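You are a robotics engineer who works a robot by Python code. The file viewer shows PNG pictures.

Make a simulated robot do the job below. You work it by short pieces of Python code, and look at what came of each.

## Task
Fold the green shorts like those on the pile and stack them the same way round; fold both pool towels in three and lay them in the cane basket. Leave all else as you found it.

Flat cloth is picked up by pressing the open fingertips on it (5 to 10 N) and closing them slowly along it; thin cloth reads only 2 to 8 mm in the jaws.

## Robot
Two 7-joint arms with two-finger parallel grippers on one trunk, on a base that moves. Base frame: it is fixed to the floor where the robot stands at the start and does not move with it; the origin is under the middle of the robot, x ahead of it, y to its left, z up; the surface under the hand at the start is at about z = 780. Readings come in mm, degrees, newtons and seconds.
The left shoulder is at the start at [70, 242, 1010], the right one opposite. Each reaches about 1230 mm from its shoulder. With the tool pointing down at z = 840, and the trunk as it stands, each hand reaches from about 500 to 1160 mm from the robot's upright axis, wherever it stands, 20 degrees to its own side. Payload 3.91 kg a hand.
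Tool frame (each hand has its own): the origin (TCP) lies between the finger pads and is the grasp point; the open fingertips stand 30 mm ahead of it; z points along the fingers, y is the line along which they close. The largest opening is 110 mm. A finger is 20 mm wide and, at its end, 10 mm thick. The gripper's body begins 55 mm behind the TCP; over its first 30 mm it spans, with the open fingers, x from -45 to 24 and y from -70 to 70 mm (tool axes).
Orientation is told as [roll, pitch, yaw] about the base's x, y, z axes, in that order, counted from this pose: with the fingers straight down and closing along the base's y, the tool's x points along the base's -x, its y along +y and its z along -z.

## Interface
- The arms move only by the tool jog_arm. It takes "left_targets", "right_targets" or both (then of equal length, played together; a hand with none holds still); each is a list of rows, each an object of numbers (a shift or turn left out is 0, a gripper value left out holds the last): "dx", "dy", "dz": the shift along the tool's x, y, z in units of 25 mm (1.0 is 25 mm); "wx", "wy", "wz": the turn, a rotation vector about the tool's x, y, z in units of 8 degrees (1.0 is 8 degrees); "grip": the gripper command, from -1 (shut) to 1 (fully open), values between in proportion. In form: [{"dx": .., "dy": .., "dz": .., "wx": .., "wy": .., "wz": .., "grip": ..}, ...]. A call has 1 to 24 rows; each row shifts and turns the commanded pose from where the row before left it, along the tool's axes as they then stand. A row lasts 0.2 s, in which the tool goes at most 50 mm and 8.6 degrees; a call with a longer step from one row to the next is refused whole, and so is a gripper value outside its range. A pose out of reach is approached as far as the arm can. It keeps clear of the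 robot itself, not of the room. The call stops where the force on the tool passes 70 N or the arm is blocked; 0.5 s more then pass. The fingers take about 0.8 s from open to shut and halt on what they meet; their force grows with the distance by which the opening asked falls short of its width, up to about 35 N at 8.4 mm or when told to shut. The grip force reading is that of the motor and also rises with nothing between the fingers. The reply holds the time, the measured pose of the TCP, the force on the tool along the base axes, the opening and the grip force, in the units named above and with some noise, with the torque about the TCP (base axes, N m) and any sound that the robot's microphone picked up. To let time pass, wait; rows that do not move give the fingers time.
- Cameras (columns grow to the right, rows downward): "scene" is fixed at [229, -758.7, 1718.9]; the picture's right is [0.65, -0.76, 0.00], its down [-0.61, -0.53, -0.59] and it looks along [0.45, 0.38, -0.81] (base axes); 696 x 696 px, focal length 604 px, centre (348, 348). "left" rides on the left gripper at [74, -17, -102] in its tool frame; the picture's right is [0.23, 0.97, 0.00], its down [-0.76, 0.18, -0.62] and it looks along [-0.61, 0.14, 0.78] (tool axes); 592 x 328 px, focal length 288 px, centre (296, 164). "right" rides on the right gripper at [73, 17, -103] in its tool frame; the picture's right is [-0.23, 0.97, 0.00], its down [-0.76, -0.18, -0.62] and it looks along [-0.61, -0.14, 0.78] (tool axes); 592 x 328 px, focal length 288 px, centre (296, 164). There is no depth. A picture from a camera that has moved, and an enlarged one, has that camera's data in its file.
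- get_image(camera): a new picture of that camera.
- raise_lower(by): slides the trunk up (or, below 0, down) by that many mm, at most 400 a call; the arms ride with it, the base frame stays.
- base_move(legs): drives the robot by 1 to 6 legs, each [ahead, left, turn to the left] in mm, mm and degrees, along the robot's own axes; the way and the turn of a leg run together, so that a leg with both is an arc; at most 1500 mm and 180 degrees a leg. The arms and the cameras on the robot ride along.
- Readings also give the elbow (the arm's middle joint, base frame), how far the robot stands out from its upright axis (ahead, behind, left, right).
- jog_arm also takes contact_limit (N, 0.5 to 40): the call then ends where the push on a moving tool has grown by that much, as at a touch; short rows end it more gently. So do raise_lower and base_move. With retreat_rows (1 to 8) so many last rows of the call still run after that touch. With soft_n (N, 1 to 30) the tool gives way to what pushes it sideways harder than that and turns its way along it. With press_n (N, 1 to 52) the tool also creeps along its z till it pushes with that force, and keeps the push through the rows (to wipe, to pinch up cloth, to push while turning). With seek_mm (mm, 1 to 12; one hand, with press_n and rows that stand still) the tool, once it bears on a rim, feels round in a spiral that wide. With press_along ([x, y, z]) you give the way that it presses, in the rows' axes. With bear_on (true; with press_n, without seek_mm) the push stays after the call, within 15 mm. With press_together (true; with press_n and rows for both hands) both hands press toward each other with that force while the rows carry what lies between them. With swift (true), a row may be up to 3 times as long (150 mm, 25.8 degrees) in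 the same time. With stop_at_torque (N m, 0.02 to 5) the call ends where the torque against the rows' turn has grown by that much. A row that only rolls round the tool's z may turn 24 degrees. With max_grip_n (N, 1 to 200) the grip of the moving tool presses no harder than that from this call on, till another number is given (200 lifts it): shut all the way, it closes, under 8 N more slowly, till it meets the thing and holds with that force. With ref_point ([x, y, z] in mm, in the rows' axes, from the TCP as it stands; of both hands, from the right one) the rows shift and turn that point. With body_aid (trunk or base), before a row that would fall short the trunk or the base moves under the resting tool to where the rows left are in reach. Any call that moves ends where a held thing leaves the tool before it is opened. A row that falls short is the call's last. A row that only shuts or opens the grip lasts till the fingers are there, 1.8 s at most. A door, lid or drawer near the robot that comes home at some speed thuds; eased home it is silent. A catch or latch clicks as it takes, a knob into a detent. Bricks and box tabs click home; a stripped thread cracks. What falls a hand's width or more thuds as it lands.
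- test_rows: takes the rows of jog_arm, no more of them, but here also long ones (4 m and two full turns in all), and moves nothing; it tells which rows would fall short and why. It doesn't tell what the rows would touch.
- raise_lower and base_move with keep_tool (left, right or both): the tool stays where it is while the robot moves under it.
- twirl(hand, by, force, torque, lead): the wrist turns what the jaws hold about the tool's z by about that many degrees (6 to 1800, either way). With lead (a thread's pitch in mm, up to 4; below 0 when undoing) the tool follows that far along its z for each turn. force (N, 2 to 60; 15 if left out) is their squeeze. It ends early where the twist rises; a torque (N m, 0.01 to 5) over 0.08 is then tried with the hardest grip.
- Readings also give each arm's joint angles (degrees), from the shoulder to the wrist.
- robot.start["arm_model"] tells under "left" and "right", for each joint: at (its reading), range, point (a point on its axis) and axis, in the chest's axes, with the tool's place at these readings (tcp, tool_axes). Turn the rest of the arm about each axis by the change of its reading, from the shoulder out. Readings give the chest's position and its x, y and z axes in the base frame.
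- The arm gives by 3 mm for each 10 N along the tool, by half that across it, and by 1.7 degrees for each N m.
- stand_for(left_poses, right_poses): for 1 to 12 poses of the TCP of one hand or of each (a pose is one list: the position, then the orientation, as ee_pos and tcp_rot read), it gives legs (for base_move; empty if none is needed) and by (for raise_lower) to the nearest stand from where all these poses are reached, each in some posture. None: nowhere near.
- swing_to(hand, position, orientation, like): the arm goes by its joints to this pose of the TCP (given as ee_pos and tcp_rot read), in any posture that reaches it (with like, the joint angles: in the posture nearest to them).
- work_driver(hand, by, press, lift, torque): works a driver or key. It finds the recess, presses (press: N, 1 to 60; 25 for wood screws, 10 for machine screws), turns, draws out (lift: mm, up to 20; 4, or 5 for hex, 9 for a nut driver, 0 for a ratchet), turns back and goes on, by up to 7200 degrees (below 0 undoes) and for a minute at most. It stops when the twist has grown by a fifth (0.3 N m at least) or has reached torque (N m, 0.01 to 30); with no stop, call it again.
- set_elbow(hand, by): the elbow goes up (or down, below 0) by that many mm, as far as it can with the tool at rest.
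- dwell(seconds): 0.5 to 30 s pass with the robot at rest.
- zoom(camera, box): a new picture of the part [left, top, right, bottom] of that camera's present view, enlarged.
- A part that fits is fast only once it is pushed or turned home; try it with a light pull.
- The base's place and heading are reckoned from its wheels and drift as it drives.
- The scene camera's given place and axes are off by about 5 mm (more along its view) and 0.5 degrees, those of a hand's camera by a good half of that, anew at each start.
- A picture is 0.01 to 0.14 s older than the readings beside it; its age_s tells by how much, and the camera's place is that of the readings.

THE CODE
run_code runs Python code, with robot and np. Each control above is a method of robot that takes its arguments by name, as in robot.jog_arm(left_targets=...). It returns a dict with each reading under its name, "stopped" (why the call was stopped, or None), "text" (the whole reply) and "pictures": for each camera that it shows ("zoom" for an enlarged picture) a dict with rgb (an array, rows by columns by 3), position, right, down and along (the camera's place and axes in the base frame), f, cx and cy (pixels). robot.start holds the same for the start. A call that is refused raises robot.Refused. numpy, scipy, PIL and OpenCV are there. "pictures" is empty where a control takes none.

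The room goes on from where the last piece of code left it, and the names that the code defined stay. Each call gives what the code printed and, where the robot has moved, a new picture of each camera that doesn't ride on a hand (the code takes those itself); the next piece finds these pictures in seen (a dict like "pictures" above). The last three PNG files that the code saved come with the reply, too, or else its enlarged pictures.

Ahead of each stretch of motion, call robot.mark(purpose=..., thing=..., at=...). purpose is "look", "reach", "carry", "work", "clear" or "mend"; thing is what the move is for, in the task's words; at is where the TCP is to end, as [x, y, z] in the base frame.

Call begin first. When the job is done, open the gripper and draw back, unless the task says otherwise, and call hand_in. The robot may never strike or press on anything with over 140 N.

Request:
begin()

```text
The code runs in /workdir/runs/start0.
clock: 0.0
left_ee_pos: [645.0, 331.2, 977.5]
left_tcp_rot: [0.0, 0.1, 0.0]
left_contact_force: [0.0, 0.0, 0.0]
left_ft_torque: [0.0, 0.0, 0.0]
left_width: 110.2
left_grasp_force: 0.0
left_joint angles: [109.0, 64.4, -93.4, 118.7, 103.5, -97.8, 55.0]
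left_elbow: [323.0, 714.0, 1095.0]
right_ee_pos: [723.1, -306.6, 938.6]
right_tcp_rot: [-0.2, 0.1, 0.0]
right_contact_force: [0.0, 0.0, 0.0]
right_ft_torque: [0.0, 0.0, 0.0]
right_width: 110.2
right_grasp_force: 0.2
right_joint angles: [97.9, 57.5, -86.1, 109.9, -82.7, 98.4, -127.0]
right_elbow: [389.0, -679.0, 1057.0]
trunk travel left (down, up): [-455.0, 485.0]
robot x, y, heading: [1.0, 0.0, -0.1]
stands out: [780.0, 270.0, 800.0, 760.0]
chest position: [8.5, 0.3, 1009.7]
chest axes: [[1.0, 0.0, -0.0085], [0.0, 1.0, -0.0003], [0.0085, 0.0003, 1.0]]
at 0 s; pictures: scene
```

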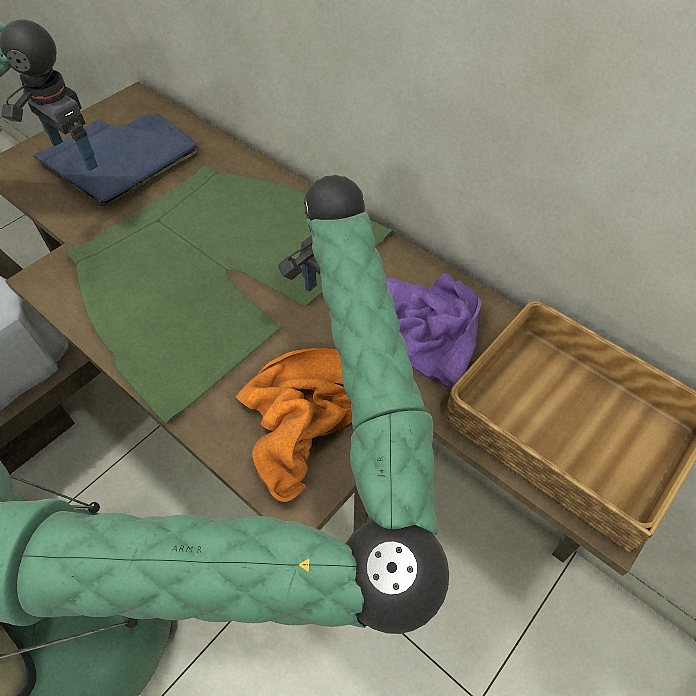

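```python
from PIL import Image
import json
print({k:(v if k not in('pictures','arm_model','text') else None) for k,v in robot.start.items()})
print(robot.start['arm_model'])
L=robot.get_image(camera='left'); R=robot.get_image(camera='right')
def save(p,name,s=1):
    im=Image.fromarray(np.asarray(p['rgb']).astype(np.uint8))
    if s!=1: im=im.resize((int(im.width*s),int(im.height*s)),Image.LANCZOS)
    im.save(name)
print(L.keys(), L['pictures'].keys())
save(L['pictures']['left'],'l.png',2); save(R['pictures']['right'],'r.png',2)
Z=robot.zoom(camera='scene',box=[10,80,230,300]); save(Z['pictures']['zoom'],'z.png')
print({k:v for k,v in Z['pictures']['zoom'].items() if k!='rgb'})
```

```text
{'stopped': None, 'text': None, 'clock': 0.0, 'left_ee_pos': [645.0, 331.2, 977.5], 'left_tcp_rot': [0.0, 0.1, 0.0], 'left_contact_force': [0.0, 0.0, 0.0], 'left_ft_torque': [0.0, 0.0, 0.0], 'left_width': 110.2, 'left_grasp_force': 0.0, 'left_joint angles': [109.0, 64.4, -93.4, 118.7, 103.5, -97.8, 55.0], 'left_elbow': [323.0, 714.0, 1095.0], 'right_ee_pos': [723.1, -306.6, 938.6], 'right_tcp_rot': [-0.2, 0.1, 0.0], 'right_contact_force': [0.0, 0.0, 0.0], 'right_ft_torque': [0.0, 0.0, 0.0], 'right_width': 110.2, 'right_grasp_force': 0.2, 'right_joint angles': [97.9, 57.5, -86.1, 109.9, -82.7, 98.4, -127.0], 'right_elbow': [389.0, -679.0, 1057.0], 'trunk travel left (down, up)': [-455.0, 485.0], 'robot x, y, heading': [1.0, 0.0, -0.1], 'stands out': [780.0, 270.0, 800.0, 760.0], 'chest position': [8.5, 0.3, 1009.7], 'chest axes': [[1.0, 0.0, -0.0085], [0.0, 1.0, -0.0003], [0.0085, 0.0003, 1.0]], 'pictures': None, 'arm_model': None}
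{'left': {'at': [108.98, 64.42, -93.42, 118.71, 103.49, -97.81, 54.97], 'range': [[-66.0, 170.0], [-23.0, 147.0], [-147.0, 147.0], [2.0, 144.0], [-164.0, 164.0], [-115.0, 115.0], [-172.0, 172.0]], 'point': [[61.4, 155.6, 1.3], [61.4, 242.2, 1.3], [127.5, 388.6, 24.7], [313.9, 714.0, 88.3], [433.1, 606.1, 120.4], [625.4, 330.7, 169.4], [626.2, 330.7, 114.4]], 'axis': [[0.0, -1.0, -0.0003], [-0.3332, -0.0002, 0.9429], [-0.4071, -0.9019, -0.1441], [0.2819, 0.026, -0.9591], [-0.5664, 0.8113, -0.1445], [-0.8188, -0.5739, -0.0129], [-0.0156, -0.0004, 0.9999]], 'slides': [False, False, False, False, False, False, False], 'tcp': [628.3, 330.7, -20.5], 'tool_axes': [[-0.9999, 0.0001, -0.0156], [0.0001, 1.0, 0.0004], [0.0156, 0.0004, -0.9999]]}, 'right': {'at': [97.86, 57.48, -86.06, 109.88, -82.75, 98.36, -126.99], 'range': [[-66.0, 170.0], [-23.0, 147.0], [-147.0, 147.0], [2.0, 144.0], [-164.0, 164.0], [-115.0, 115.0], [-172.0, 172.0]], 'point': [[61.4, -156.1, 1.2], [61.4, -242.8, 1.2], [147.7, -379.6, 13.8], [379.6, -678.9, 50.3], [503.2, -575.2, 79.8], [704.3, -306.6, 131.5], [705.1, -306.8, 76.5]], 'axis': [[0.0, -1.0, -0.0003], [0.1451, 0.0003, -0.9894], [0.5319, -0.8432, 0.0778], [-0.2021, -0.0372, 0.9787], [0.5924, 0.7911, 0.1525], [-0.7991, 0.601, -0.0132], [0.0149, -0.0022, -0.9999]], 'slides': [False, False, False, False, False, False, False], 'tcp': [707.2, -307.0, -58.4], 'tool_axes': [[-0.9999, -0.0008, -0.0149], [-0.0007, 1.0, -0.0022], [0.0149, -0.0022, -0.9999]]}}
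dict_keys(['stopped', 'text', 'taken', 'pictures']) dict_keys(['left'])
{'position': array([ 229. , -758.7, 1718.9]), 'right': array([ 0.6522, -0.758 ,  0.    ]), 'down': array([-0.6133, -0.5277, -0.5877]), 'along': array([ 0.4455,  0.3833, -0.8091]), 'f': 1912.1, 'cx': 1069.3, 'cy': 847.9, 'age_s': 0.116}
at 0 s; pictures: l.png, r.png, z.png
```

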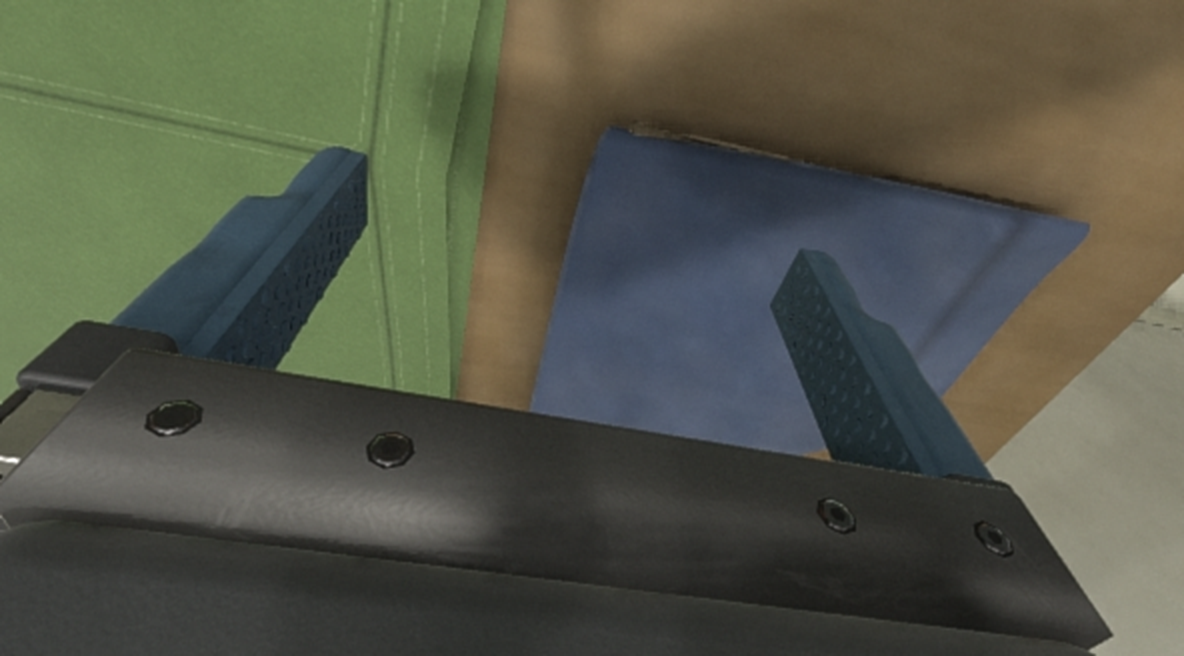

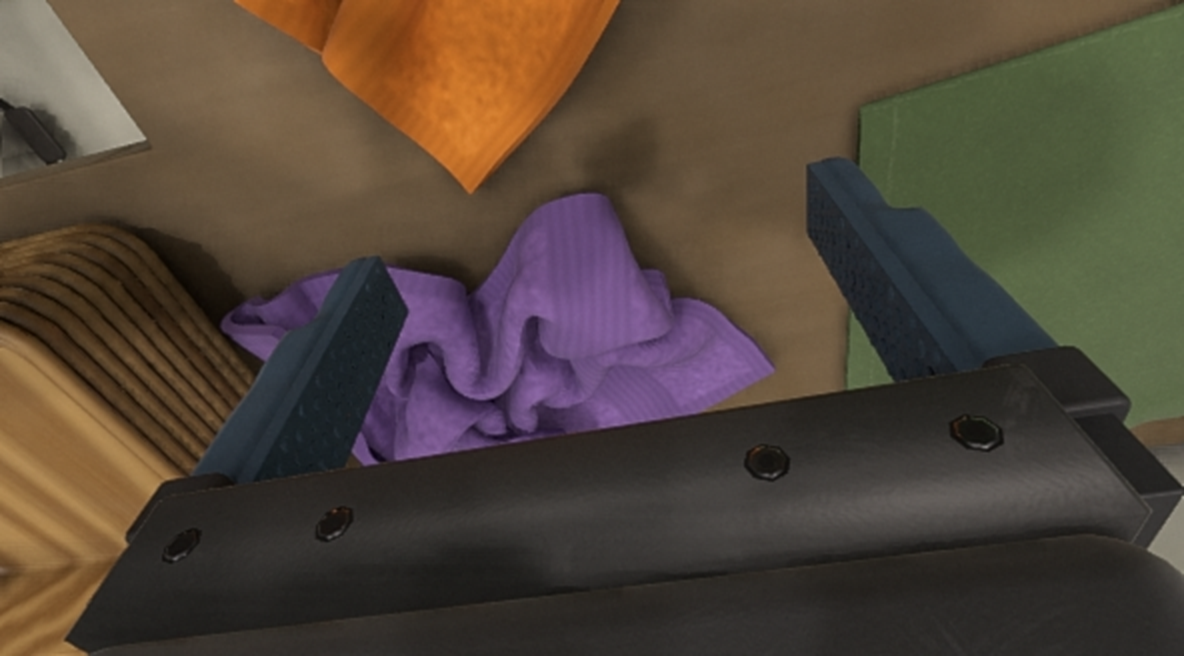

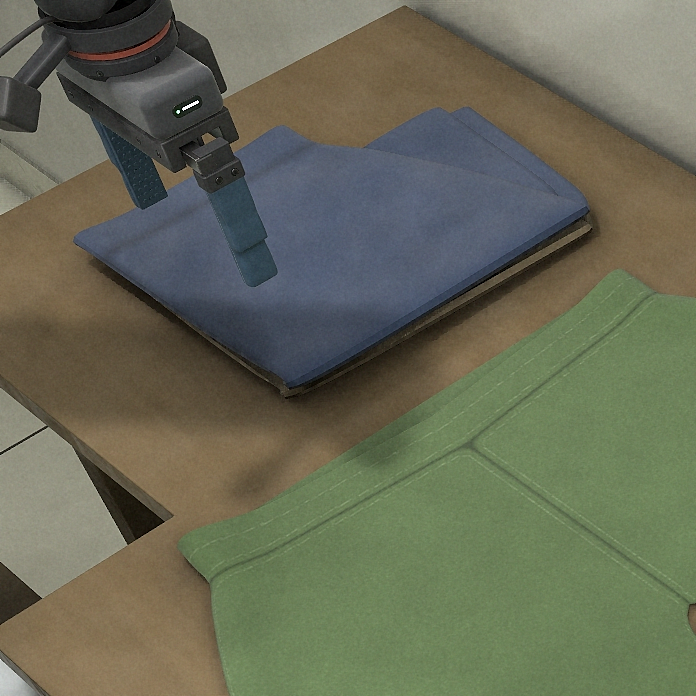

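```python
import cv2
from PIL import ImageDraw
def ray(p,u,v):
    d=np.array(p['along'])+np.array(p['right'])*(u-p['cx'])/p['f']+np.array(p['down'])*(v-p['cy'])/p['f']
    return np.array(p['position'],float),d
def hit(p,u,v,z=780):
    o,d=ray(p,u,v); return o+d*(z-o[2])/d[2]
def proj(p,P):
    P=np.asarray(P,float)-np.array(p['position']); a=P@np.array(p['along'])
    return np.stack([p['cx']+p['f']*(P@np.array(p['right']))/a, p['cy']+p['f']*(P@np.array(p['down']))/a],-1)
def top(ps,name,x0,x1,y0,y1,z=780,s=1.0,grid=50):
    # up = +x, left = +y
    if isinstance(ps,dict): ps=[ps]
    H=int((x1-x0)*s);W=int((y1-y0)*s)
    X=x1-(np.arange(H)+.5)/s;Y=y1-(np.arange(W)+.5)/s
    P=np.stack([np.repeat(X[:,None],W,1),np.repeat(Y[None],H,0),np.full((H,W),z)],-1)
    out=np.zeros((H,W,3),np.uint8)
    for p in ps:
        uv=proj(p,P).astype(np.float32); rgb=np.asarray(p['rgb']).astype(np.uint8)
        im=cv2.remap(rgb,uv[...,0]-.5,uv[...,1]-.5,cv2.INTER_CUBIC)
        m=(uv[...,0]>1)&(uv[...,0]<rgb.shape[1]-1)&(uv[...,1]>1)&(uv[...,1]<rgb.shape[0]-1)&(((P-np.array(p['position']))@np.array(p['along']))>0)
        out[m]=im[m]
    im=Image.fromarray(out); d=ImageDraw.Draw(im,'RGBA')
    if grid:
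        for x in range(int(np.ceil(x0/grid)*grid),int(x1)+1,grid):
            d.line([(0,(x1-x)*s),(W,(x1-x)*s)],fill=(255,255,255,90 if x%100==0 else 40)); d.text((2,(x1-x)*s),str(x),fill=(255,255,0,255))
        for y in range(int(np.ceil(y0/grid)*grid),int(y1)+1,grid):
            d.line([((y1-y)*s,0),((y1-y)*s,H)],fill=(255,255,255,90 if y%100==0 else 40)); d.text(((y1-y)*s+2,2),str(y),fill=(255,255,0,255))
    im.save(name); return out
def zm(box,cam='scene'):
    return robot.zoom(camera=cam,box=[int(b) for b in box])['pictures']['zoom']
def tiles():
    return [zm([a,b,a+240,b+240]) for a in (0,228,456) for b in (60,250,400)]
S0=robot.get_image(camera='scene')['pictures']['scene']
T0=[S0]+tiles()
top(T0,'top.png',250,1200,-1100,700,s=0.9)
zp=zm([100,100,210,210]); save(zp,'z1.png',1.5)
zp2=zm([25,110,135,220]); save(zp2,'z2.png',1.5)
```

```text
at 0 s; pictures: top.png, z1.png, z2.png
```

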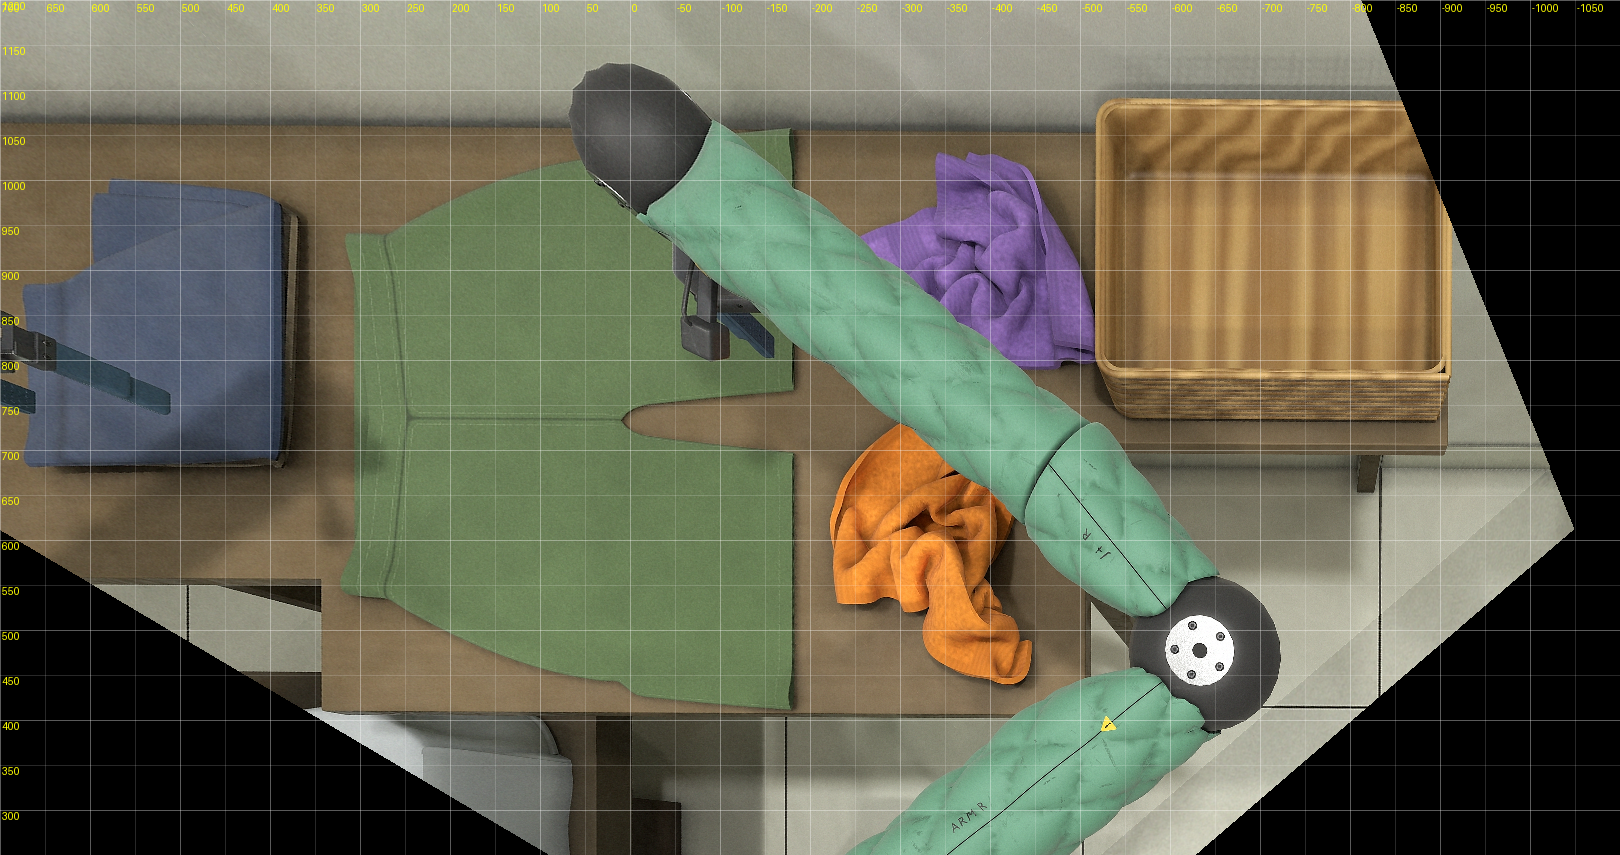

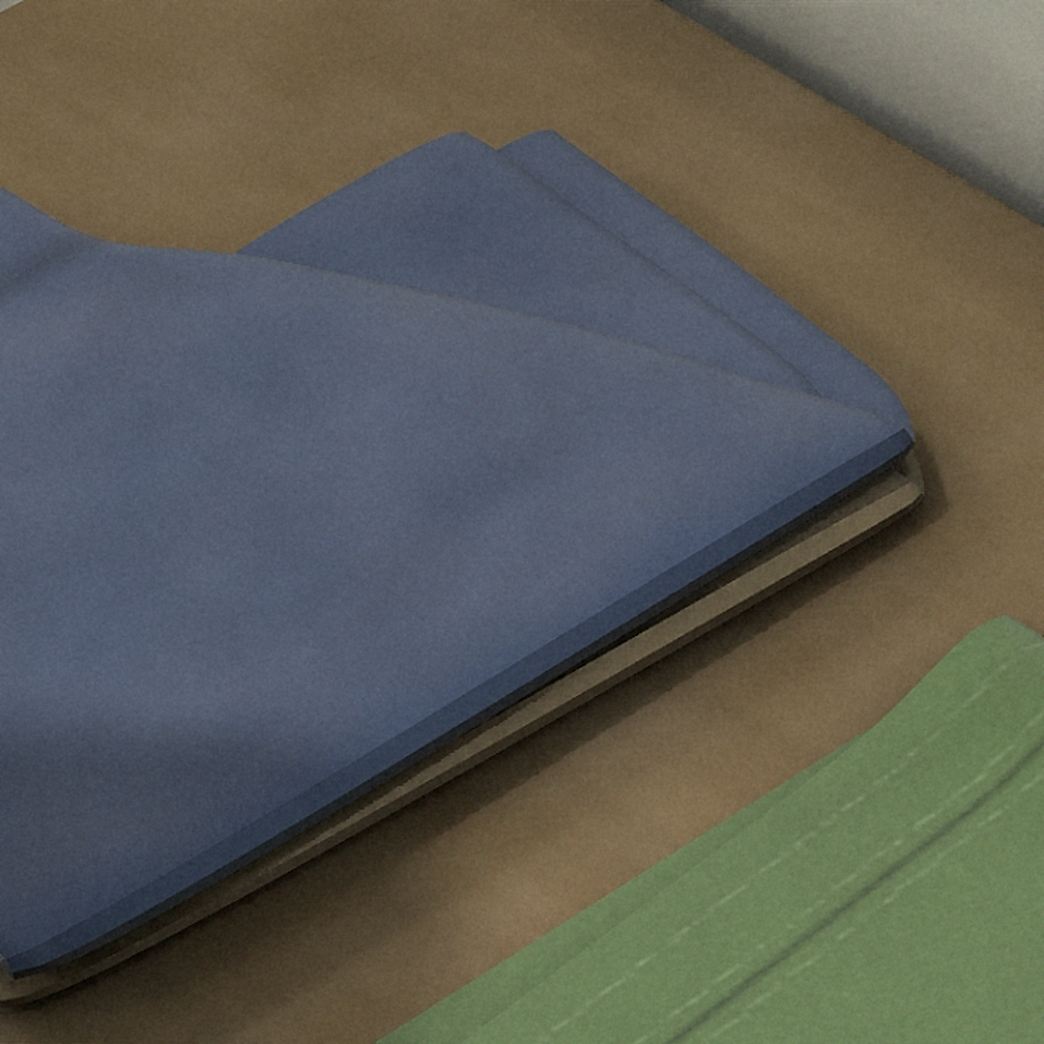

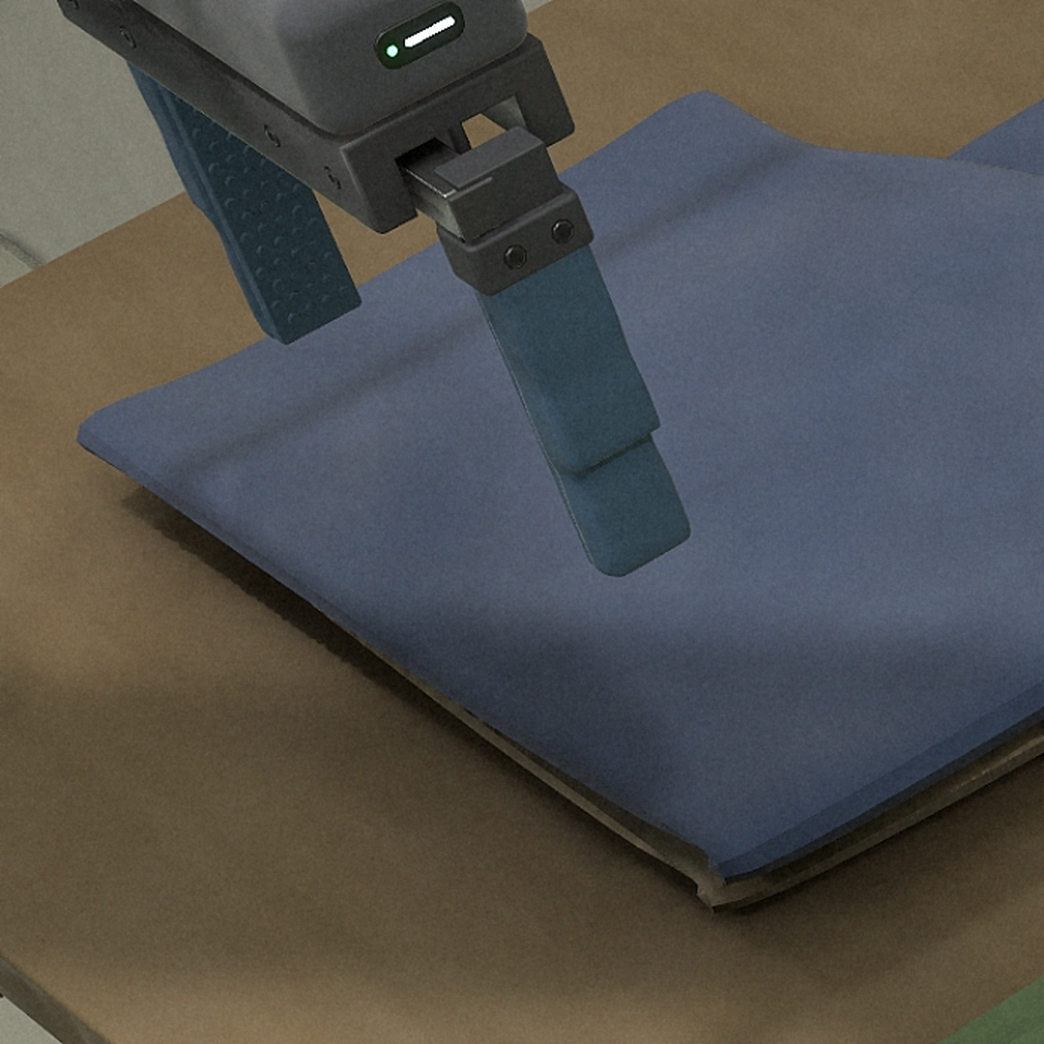

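```python
PL=L['pictures']['left'];PR=R['pictures']['right']
print('far leg inner hem corner (right cam)',hit(PR,861/2,108/2,783))
print('orange corner',hit(PR,471/2,192/2,783),'purple corner',hit(PR,774/2,370/2,783))
print('table inner corner',hit(PR,148/2,143/2,780))
print('pile corners', [hit(PL,610/2,128/2,z).round() for z in (800,810,820)],[hit(PL,1088/2,226/2,z).round() for z in (800,810,820)])
print('scene pile', [hit(zp2,722/1.5,868/1.5,z).round() for z in (800,810,820)],[hit(zp2,80/1.5,430/1.5,z).round() for z in (800,810,820)])
print('waist junction L',hit(PL,368/2,160/2,785))
Ts=[zm([a,b,a+120,b+120]) for a in range(40,400,110) for b in range(90,440,110)]
top([S0]+Ts,'top.png',380,1080,-230,700,z=783,s=1.6)
save(zm([220,330,400,510]),'z1.png',1.5)
save(zm([370,260,500,390]),'z2.png',1.5)
```

```text
far leg inner hem corner (right cam) [ 756.43560711 -193.25492687  783.        ]
orange corner [ 755.34158111 -374.22682944  783.        ] purple corner [ 906.7332121  -235.98499962  783.        ]
table inner corner [ 699.72470112 -512.6421611   780.        ]
pile corners [array([666., 345., 800.]), array([663., 344., 810.]), array([659., 343., 820.])] [array([659., 611., 800.]), array([656., 600., 810.]), array([653., 590., 820.])]
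scene pile [array([681., 373., 800.]), array([676., 361., 810.]), array([671., 348., 820.])] [array([675., 640., 800.]), array([670., 624., 810.]), array([665., 609., 820.])]
waist junction L [716.82692436 225.0582559  785.        ]
at 0 s; pictures: top.png, z1.png, z2.png
```

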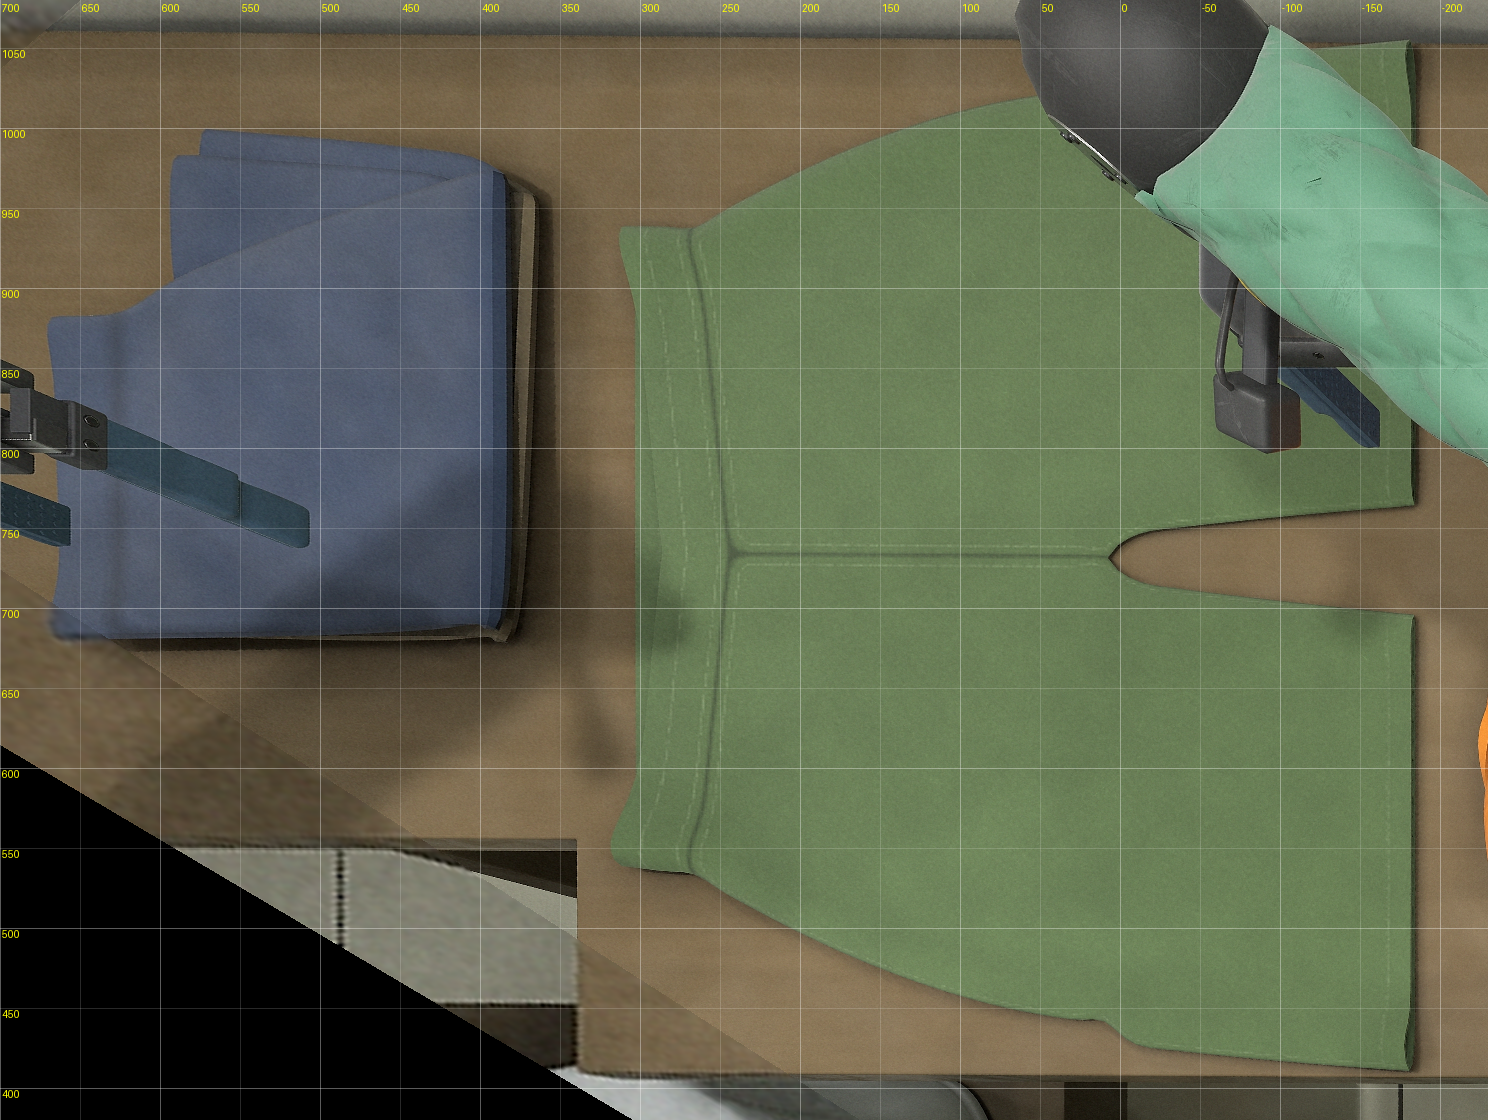

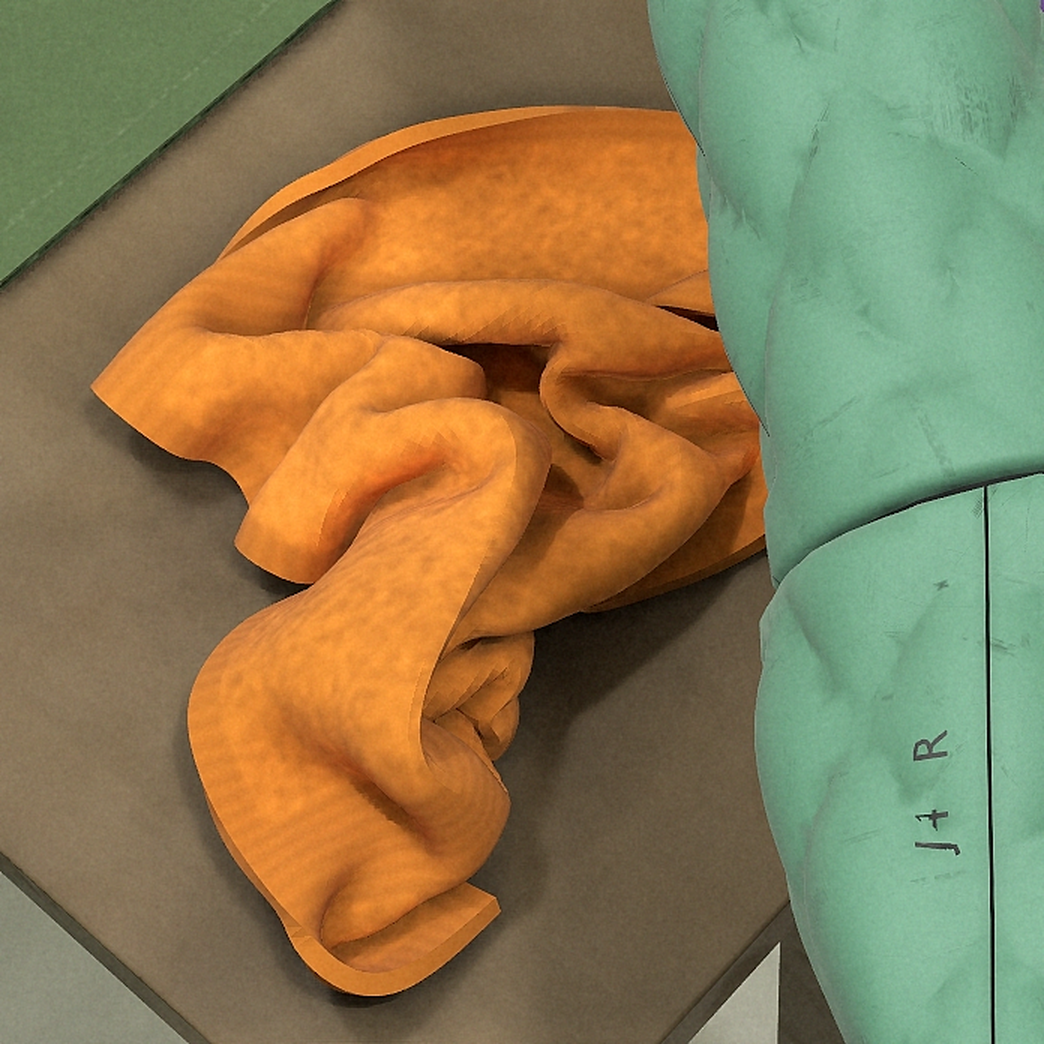

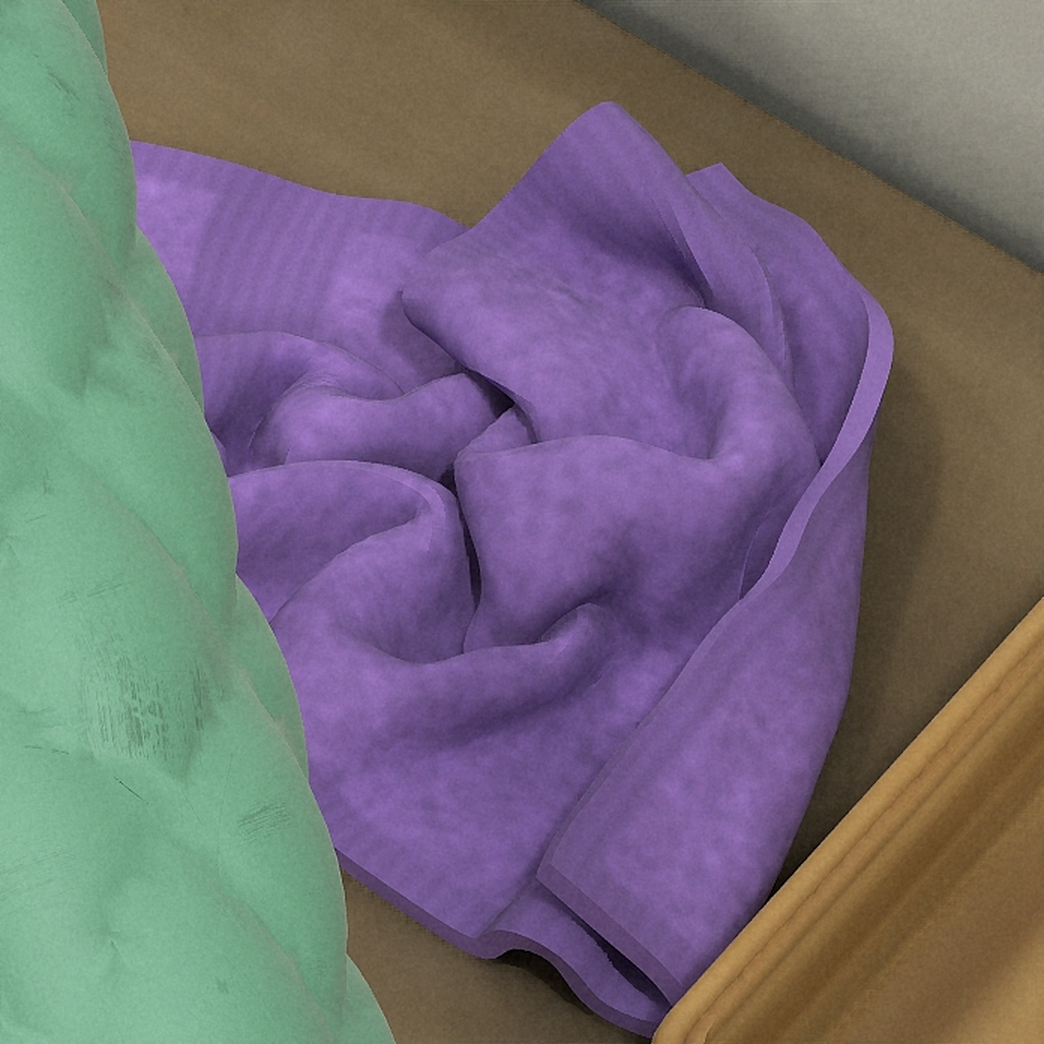

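```python
from scipy.spatial.transform import Rotation as Rot
R0=np.diag([-1.,1,-1])
def rm(rpy): return Rot.from_euler('xyz',rpy,degrees=True).as_matrix()@R0
def rpy(M): return Rot.from_matrix(M@R0.T).as_euler('xyz',degrees=True)
st=robot.start
def tips(st,h):
    p=np.array(st[h+'_ee_pos']);M=rm(st[h+'_tcp_rot']);w=st[h+'_width']/2
    return np.array([p+M@np.array([x,s*(w+t),30]) for s in(-1,1) for t in (0,10) for x in(-10,10)])
def mark_pts(p,pts,name,s=1.5):
    im=Image.fromarray(np.asarray(p['rgb']).astype(np.uint8)); im=im.resize((int(im.width*s),int(im.height*s)),Image.LANCZOS)
    d=ImageDraw.Draw(im)
    for i,(u,v) in enumerate(proj(p,pts)*s):
        d.ellipse([u-2,v-2,u+2,v+2],fill=(255,0,0)); d.text((u+3,v),str(i),fill=(255,255,0))
    im.save(name)
mark_pts(zp2,tips(st,'left'),'z1.png'); print((proj(zp2,tips(st,'left'))*1.5).round())
zr=zm([260,230,350,320]); mark_pts(zr,tips(st,'right'),'z2.png'); print((proj(zr,tips(st,'right'))*1.5).round())
mark_pts(PL,tips(st,'left'),'l.png',2)
```

```text
[[665. 582.]
 [585. 628.]
 [694. 601.]
 [613. 648.]
 [364. 372.]
 [284. 415.]
 [337. 354.]
 [258. 396.]]
[[1210. 1080.]
 [1122. 1162.]
 [1263. 1115.]
 [1175. 1197.]
 [ 658.  714.]
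 [ 569.  789.]
 [ 610.  682.]
 [ 521.  757.]]
at 0 s; pictures: z1.png, z2.png, l.png
```

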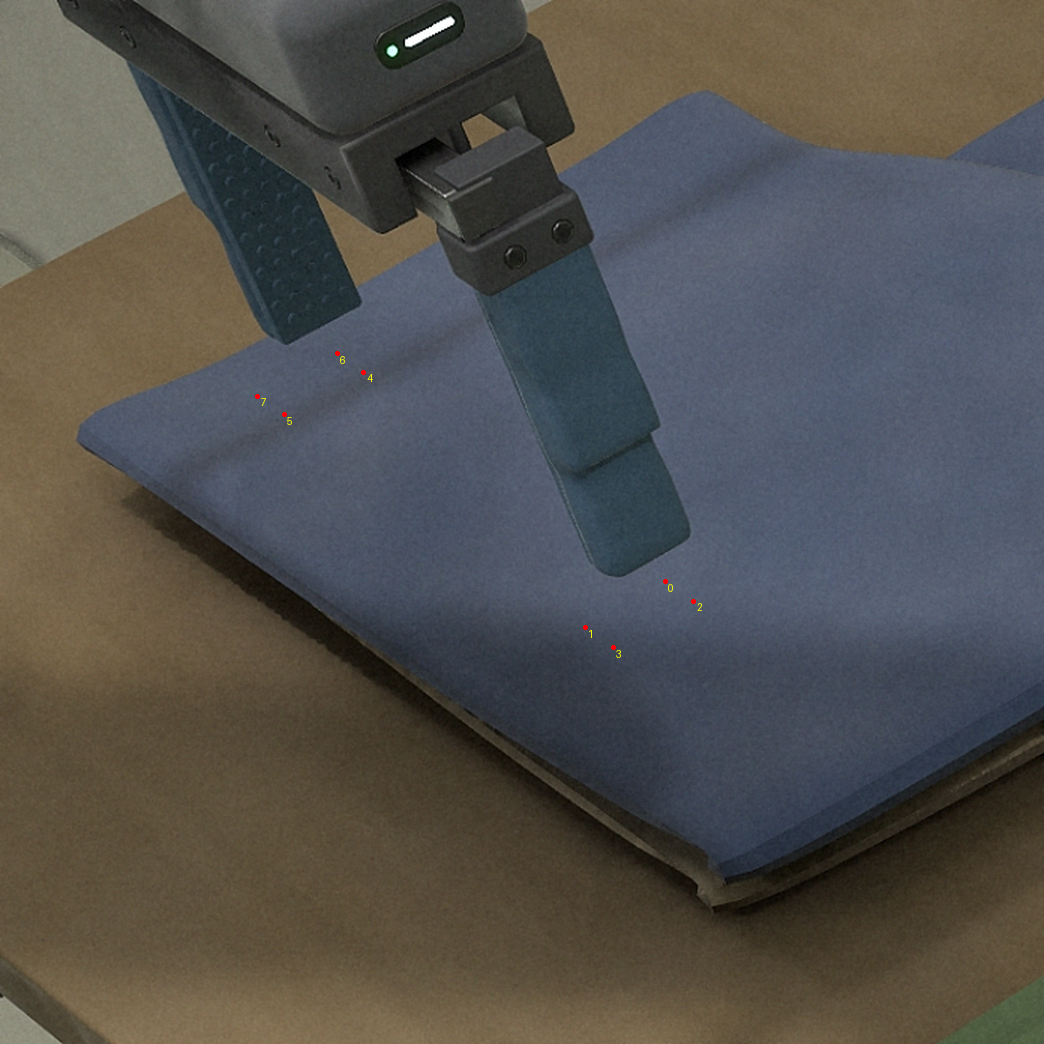

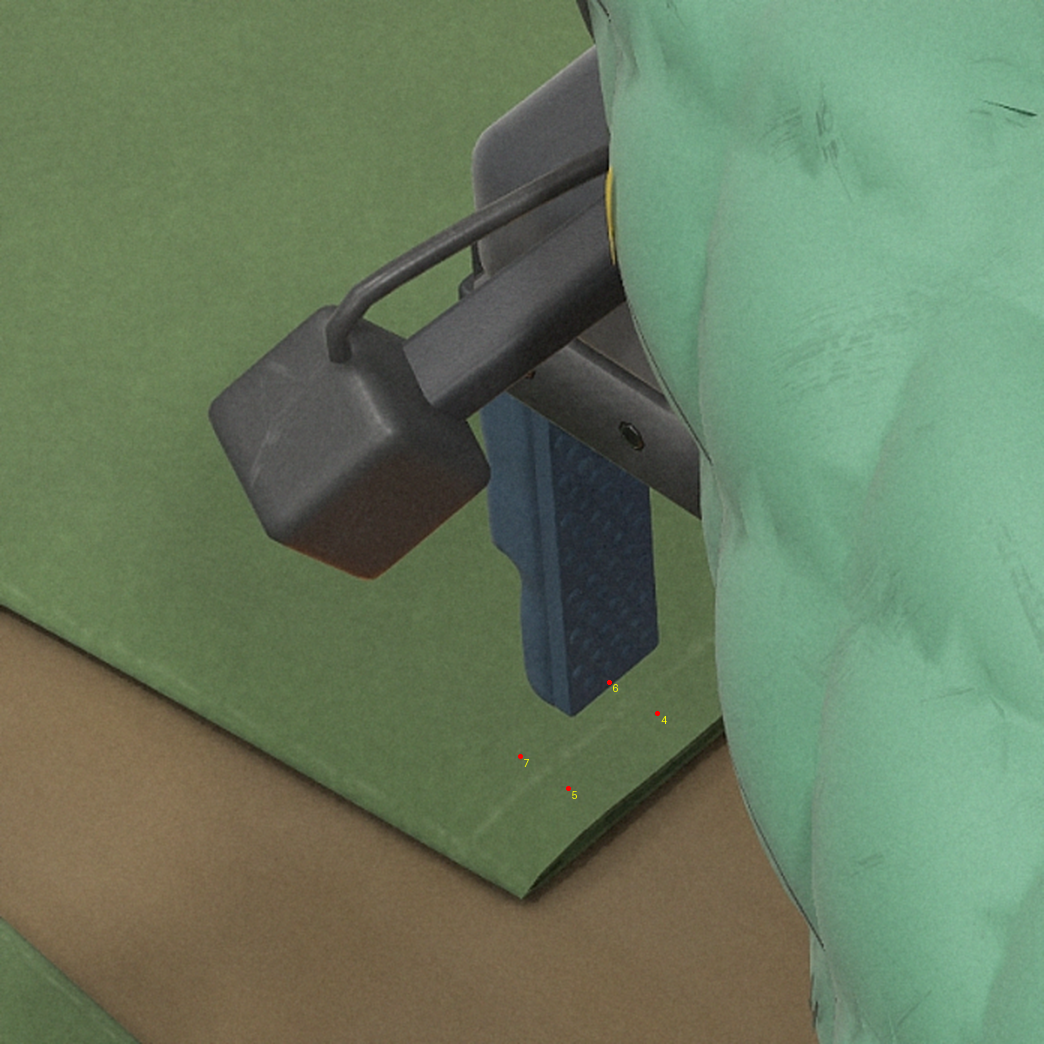

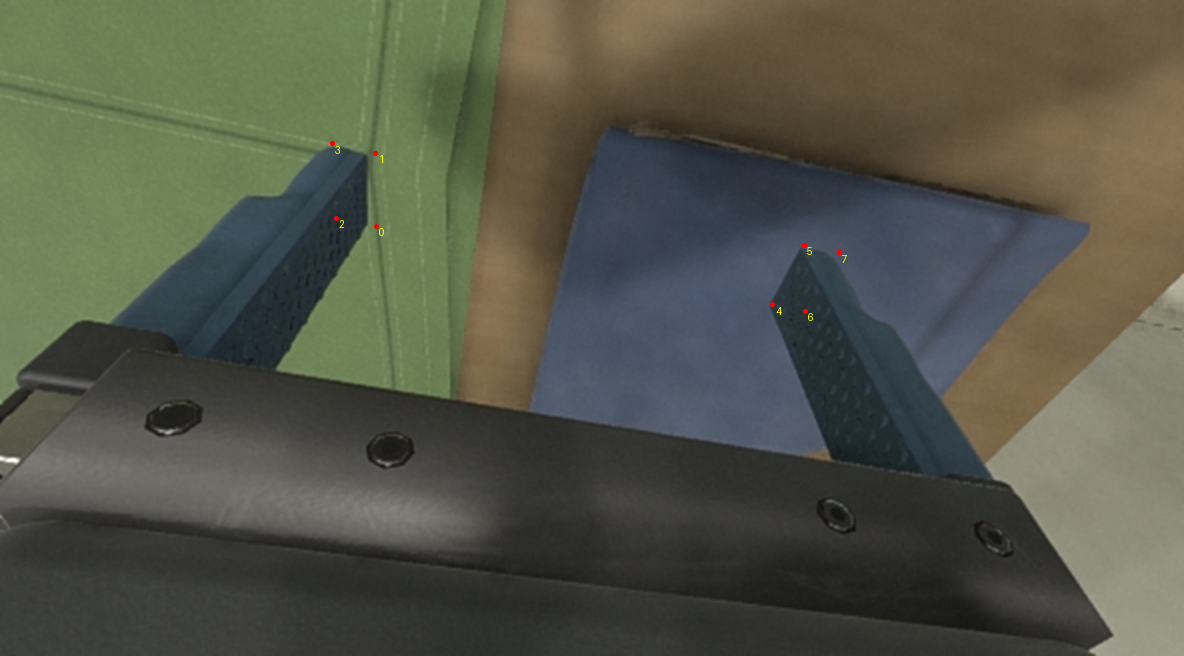

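```python
from scipy.optimize import least_squares
def tofull(p,u,v): return np.array([348+(u-p['cx'])/p['f']*S0['f'],348+(v-p['cy'])/p['f']*S0['f']])
print(S0['f'],S0['cx'])
tl=tips(st,'left');tr=tips(st,'right')
CORR=[(tl[4],tofull(zp2,362/1.5,304/1.5),1),(tl[5],tofull(zp2,286/1.5,346/1.5),1),
      (tl[2],tofull(zp2,694/1.5,536/1.5),.7),(tl[3],tofull(zp2,613/1.5,581/1.5),.7),
      (tr[4],tofull(zr,659/1.5,643/1.5),1),(tr[5],tofull(zr,571/1.5,717/1.5),1),
      (hit(PR,861/2,108/2,785),tofull(zr,522/1.5,895/1.5),.3),
      (hit(PL,368/2,160/2,785),tofull(Z['pictures']['zoom'],471,447),.3)]
RAW={k:np.array(S0[k],float) for k in('position','right','down','along')}
def applyc(p,c):
    q=dict(p);Rm=Rot.from_rotvec(np.radians(c[3:])).as_matrix()
    q['position']=RAW['position']+c[:3]
    for k in('right','down','along'): q[k]=Rm@RAW[k]
    return q
def fitc():
    def res(c):
        q=applyc(S0,c)
        return np.concatenate([((proj(q,P)-uv)*w/0.4) for P,uv,w in CORR]+[c[:3]/6,c[3:]/.5])
    s=least_squares(res,np.zeros(6)); q=applyc(S0,s.x)
    print(s.x.round(2),[(proj(q,P)-uv).round(1).tolist() for P,uv,w in CORR]); return s.x
CAL=fitc()
def zm(box,cam='scene'):
    p=robot.zoom(camera=cam,box=[int(b) for b in box])['pictures']['zoom']
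    return applyc(p,CAL) if cam=='scene' else p
def scene(): return applyc(robot.get_image(camera='scene')['pictures']['scene'],CAL)
def topview(name,x0,x1,y0,y1,z=783,s=1.5,n=170):
    S=scene(); uv=proj(S,[[x,y,z] for x in(x0,x1) for y in (y0,y1)])
    lo=np.clip(uv.min(0),0,696);hi=np.clip(uv.max(0),0,696); ps=[S]
    for a in np.arange(lo[0],hi[0],n-6):
        for b in np.arange(lo[1],hi[1],n-6):
            a_=min(a,696-n);b_=min(b,696-n)
            c=[hit(S,a_+i*n/4,b_+j*n/4,z) for i in range(5) for j in range(5)]
            if any(x0-30<q[0]<x1+30 and y0-30<q[1]<y1+30 for q in c): ps.append(zm([a_,b_,a_+n,b_+n]))
    top(ps,name,x0,x1,y0,y1,z=z,s=s); return ps
_=topview('top.png',380,1080,-230,700,z=785,s=1.5)
save(zm([0,260,200,460]),'z1.png')
```

```text
604.4 348.0
[-1.08 -2.09 -2.76 -0.31  0.23  0.19] [[0.2, 0.0], [-0.2, 0.1], [0.0, -0.1], [0.1, 0.0], [0.1, 0.0], [-0.1, 0.1], [0.8, -1.2], [-2.1, -0.3]]
at 0 s; pictures: top.png, z1.png
```

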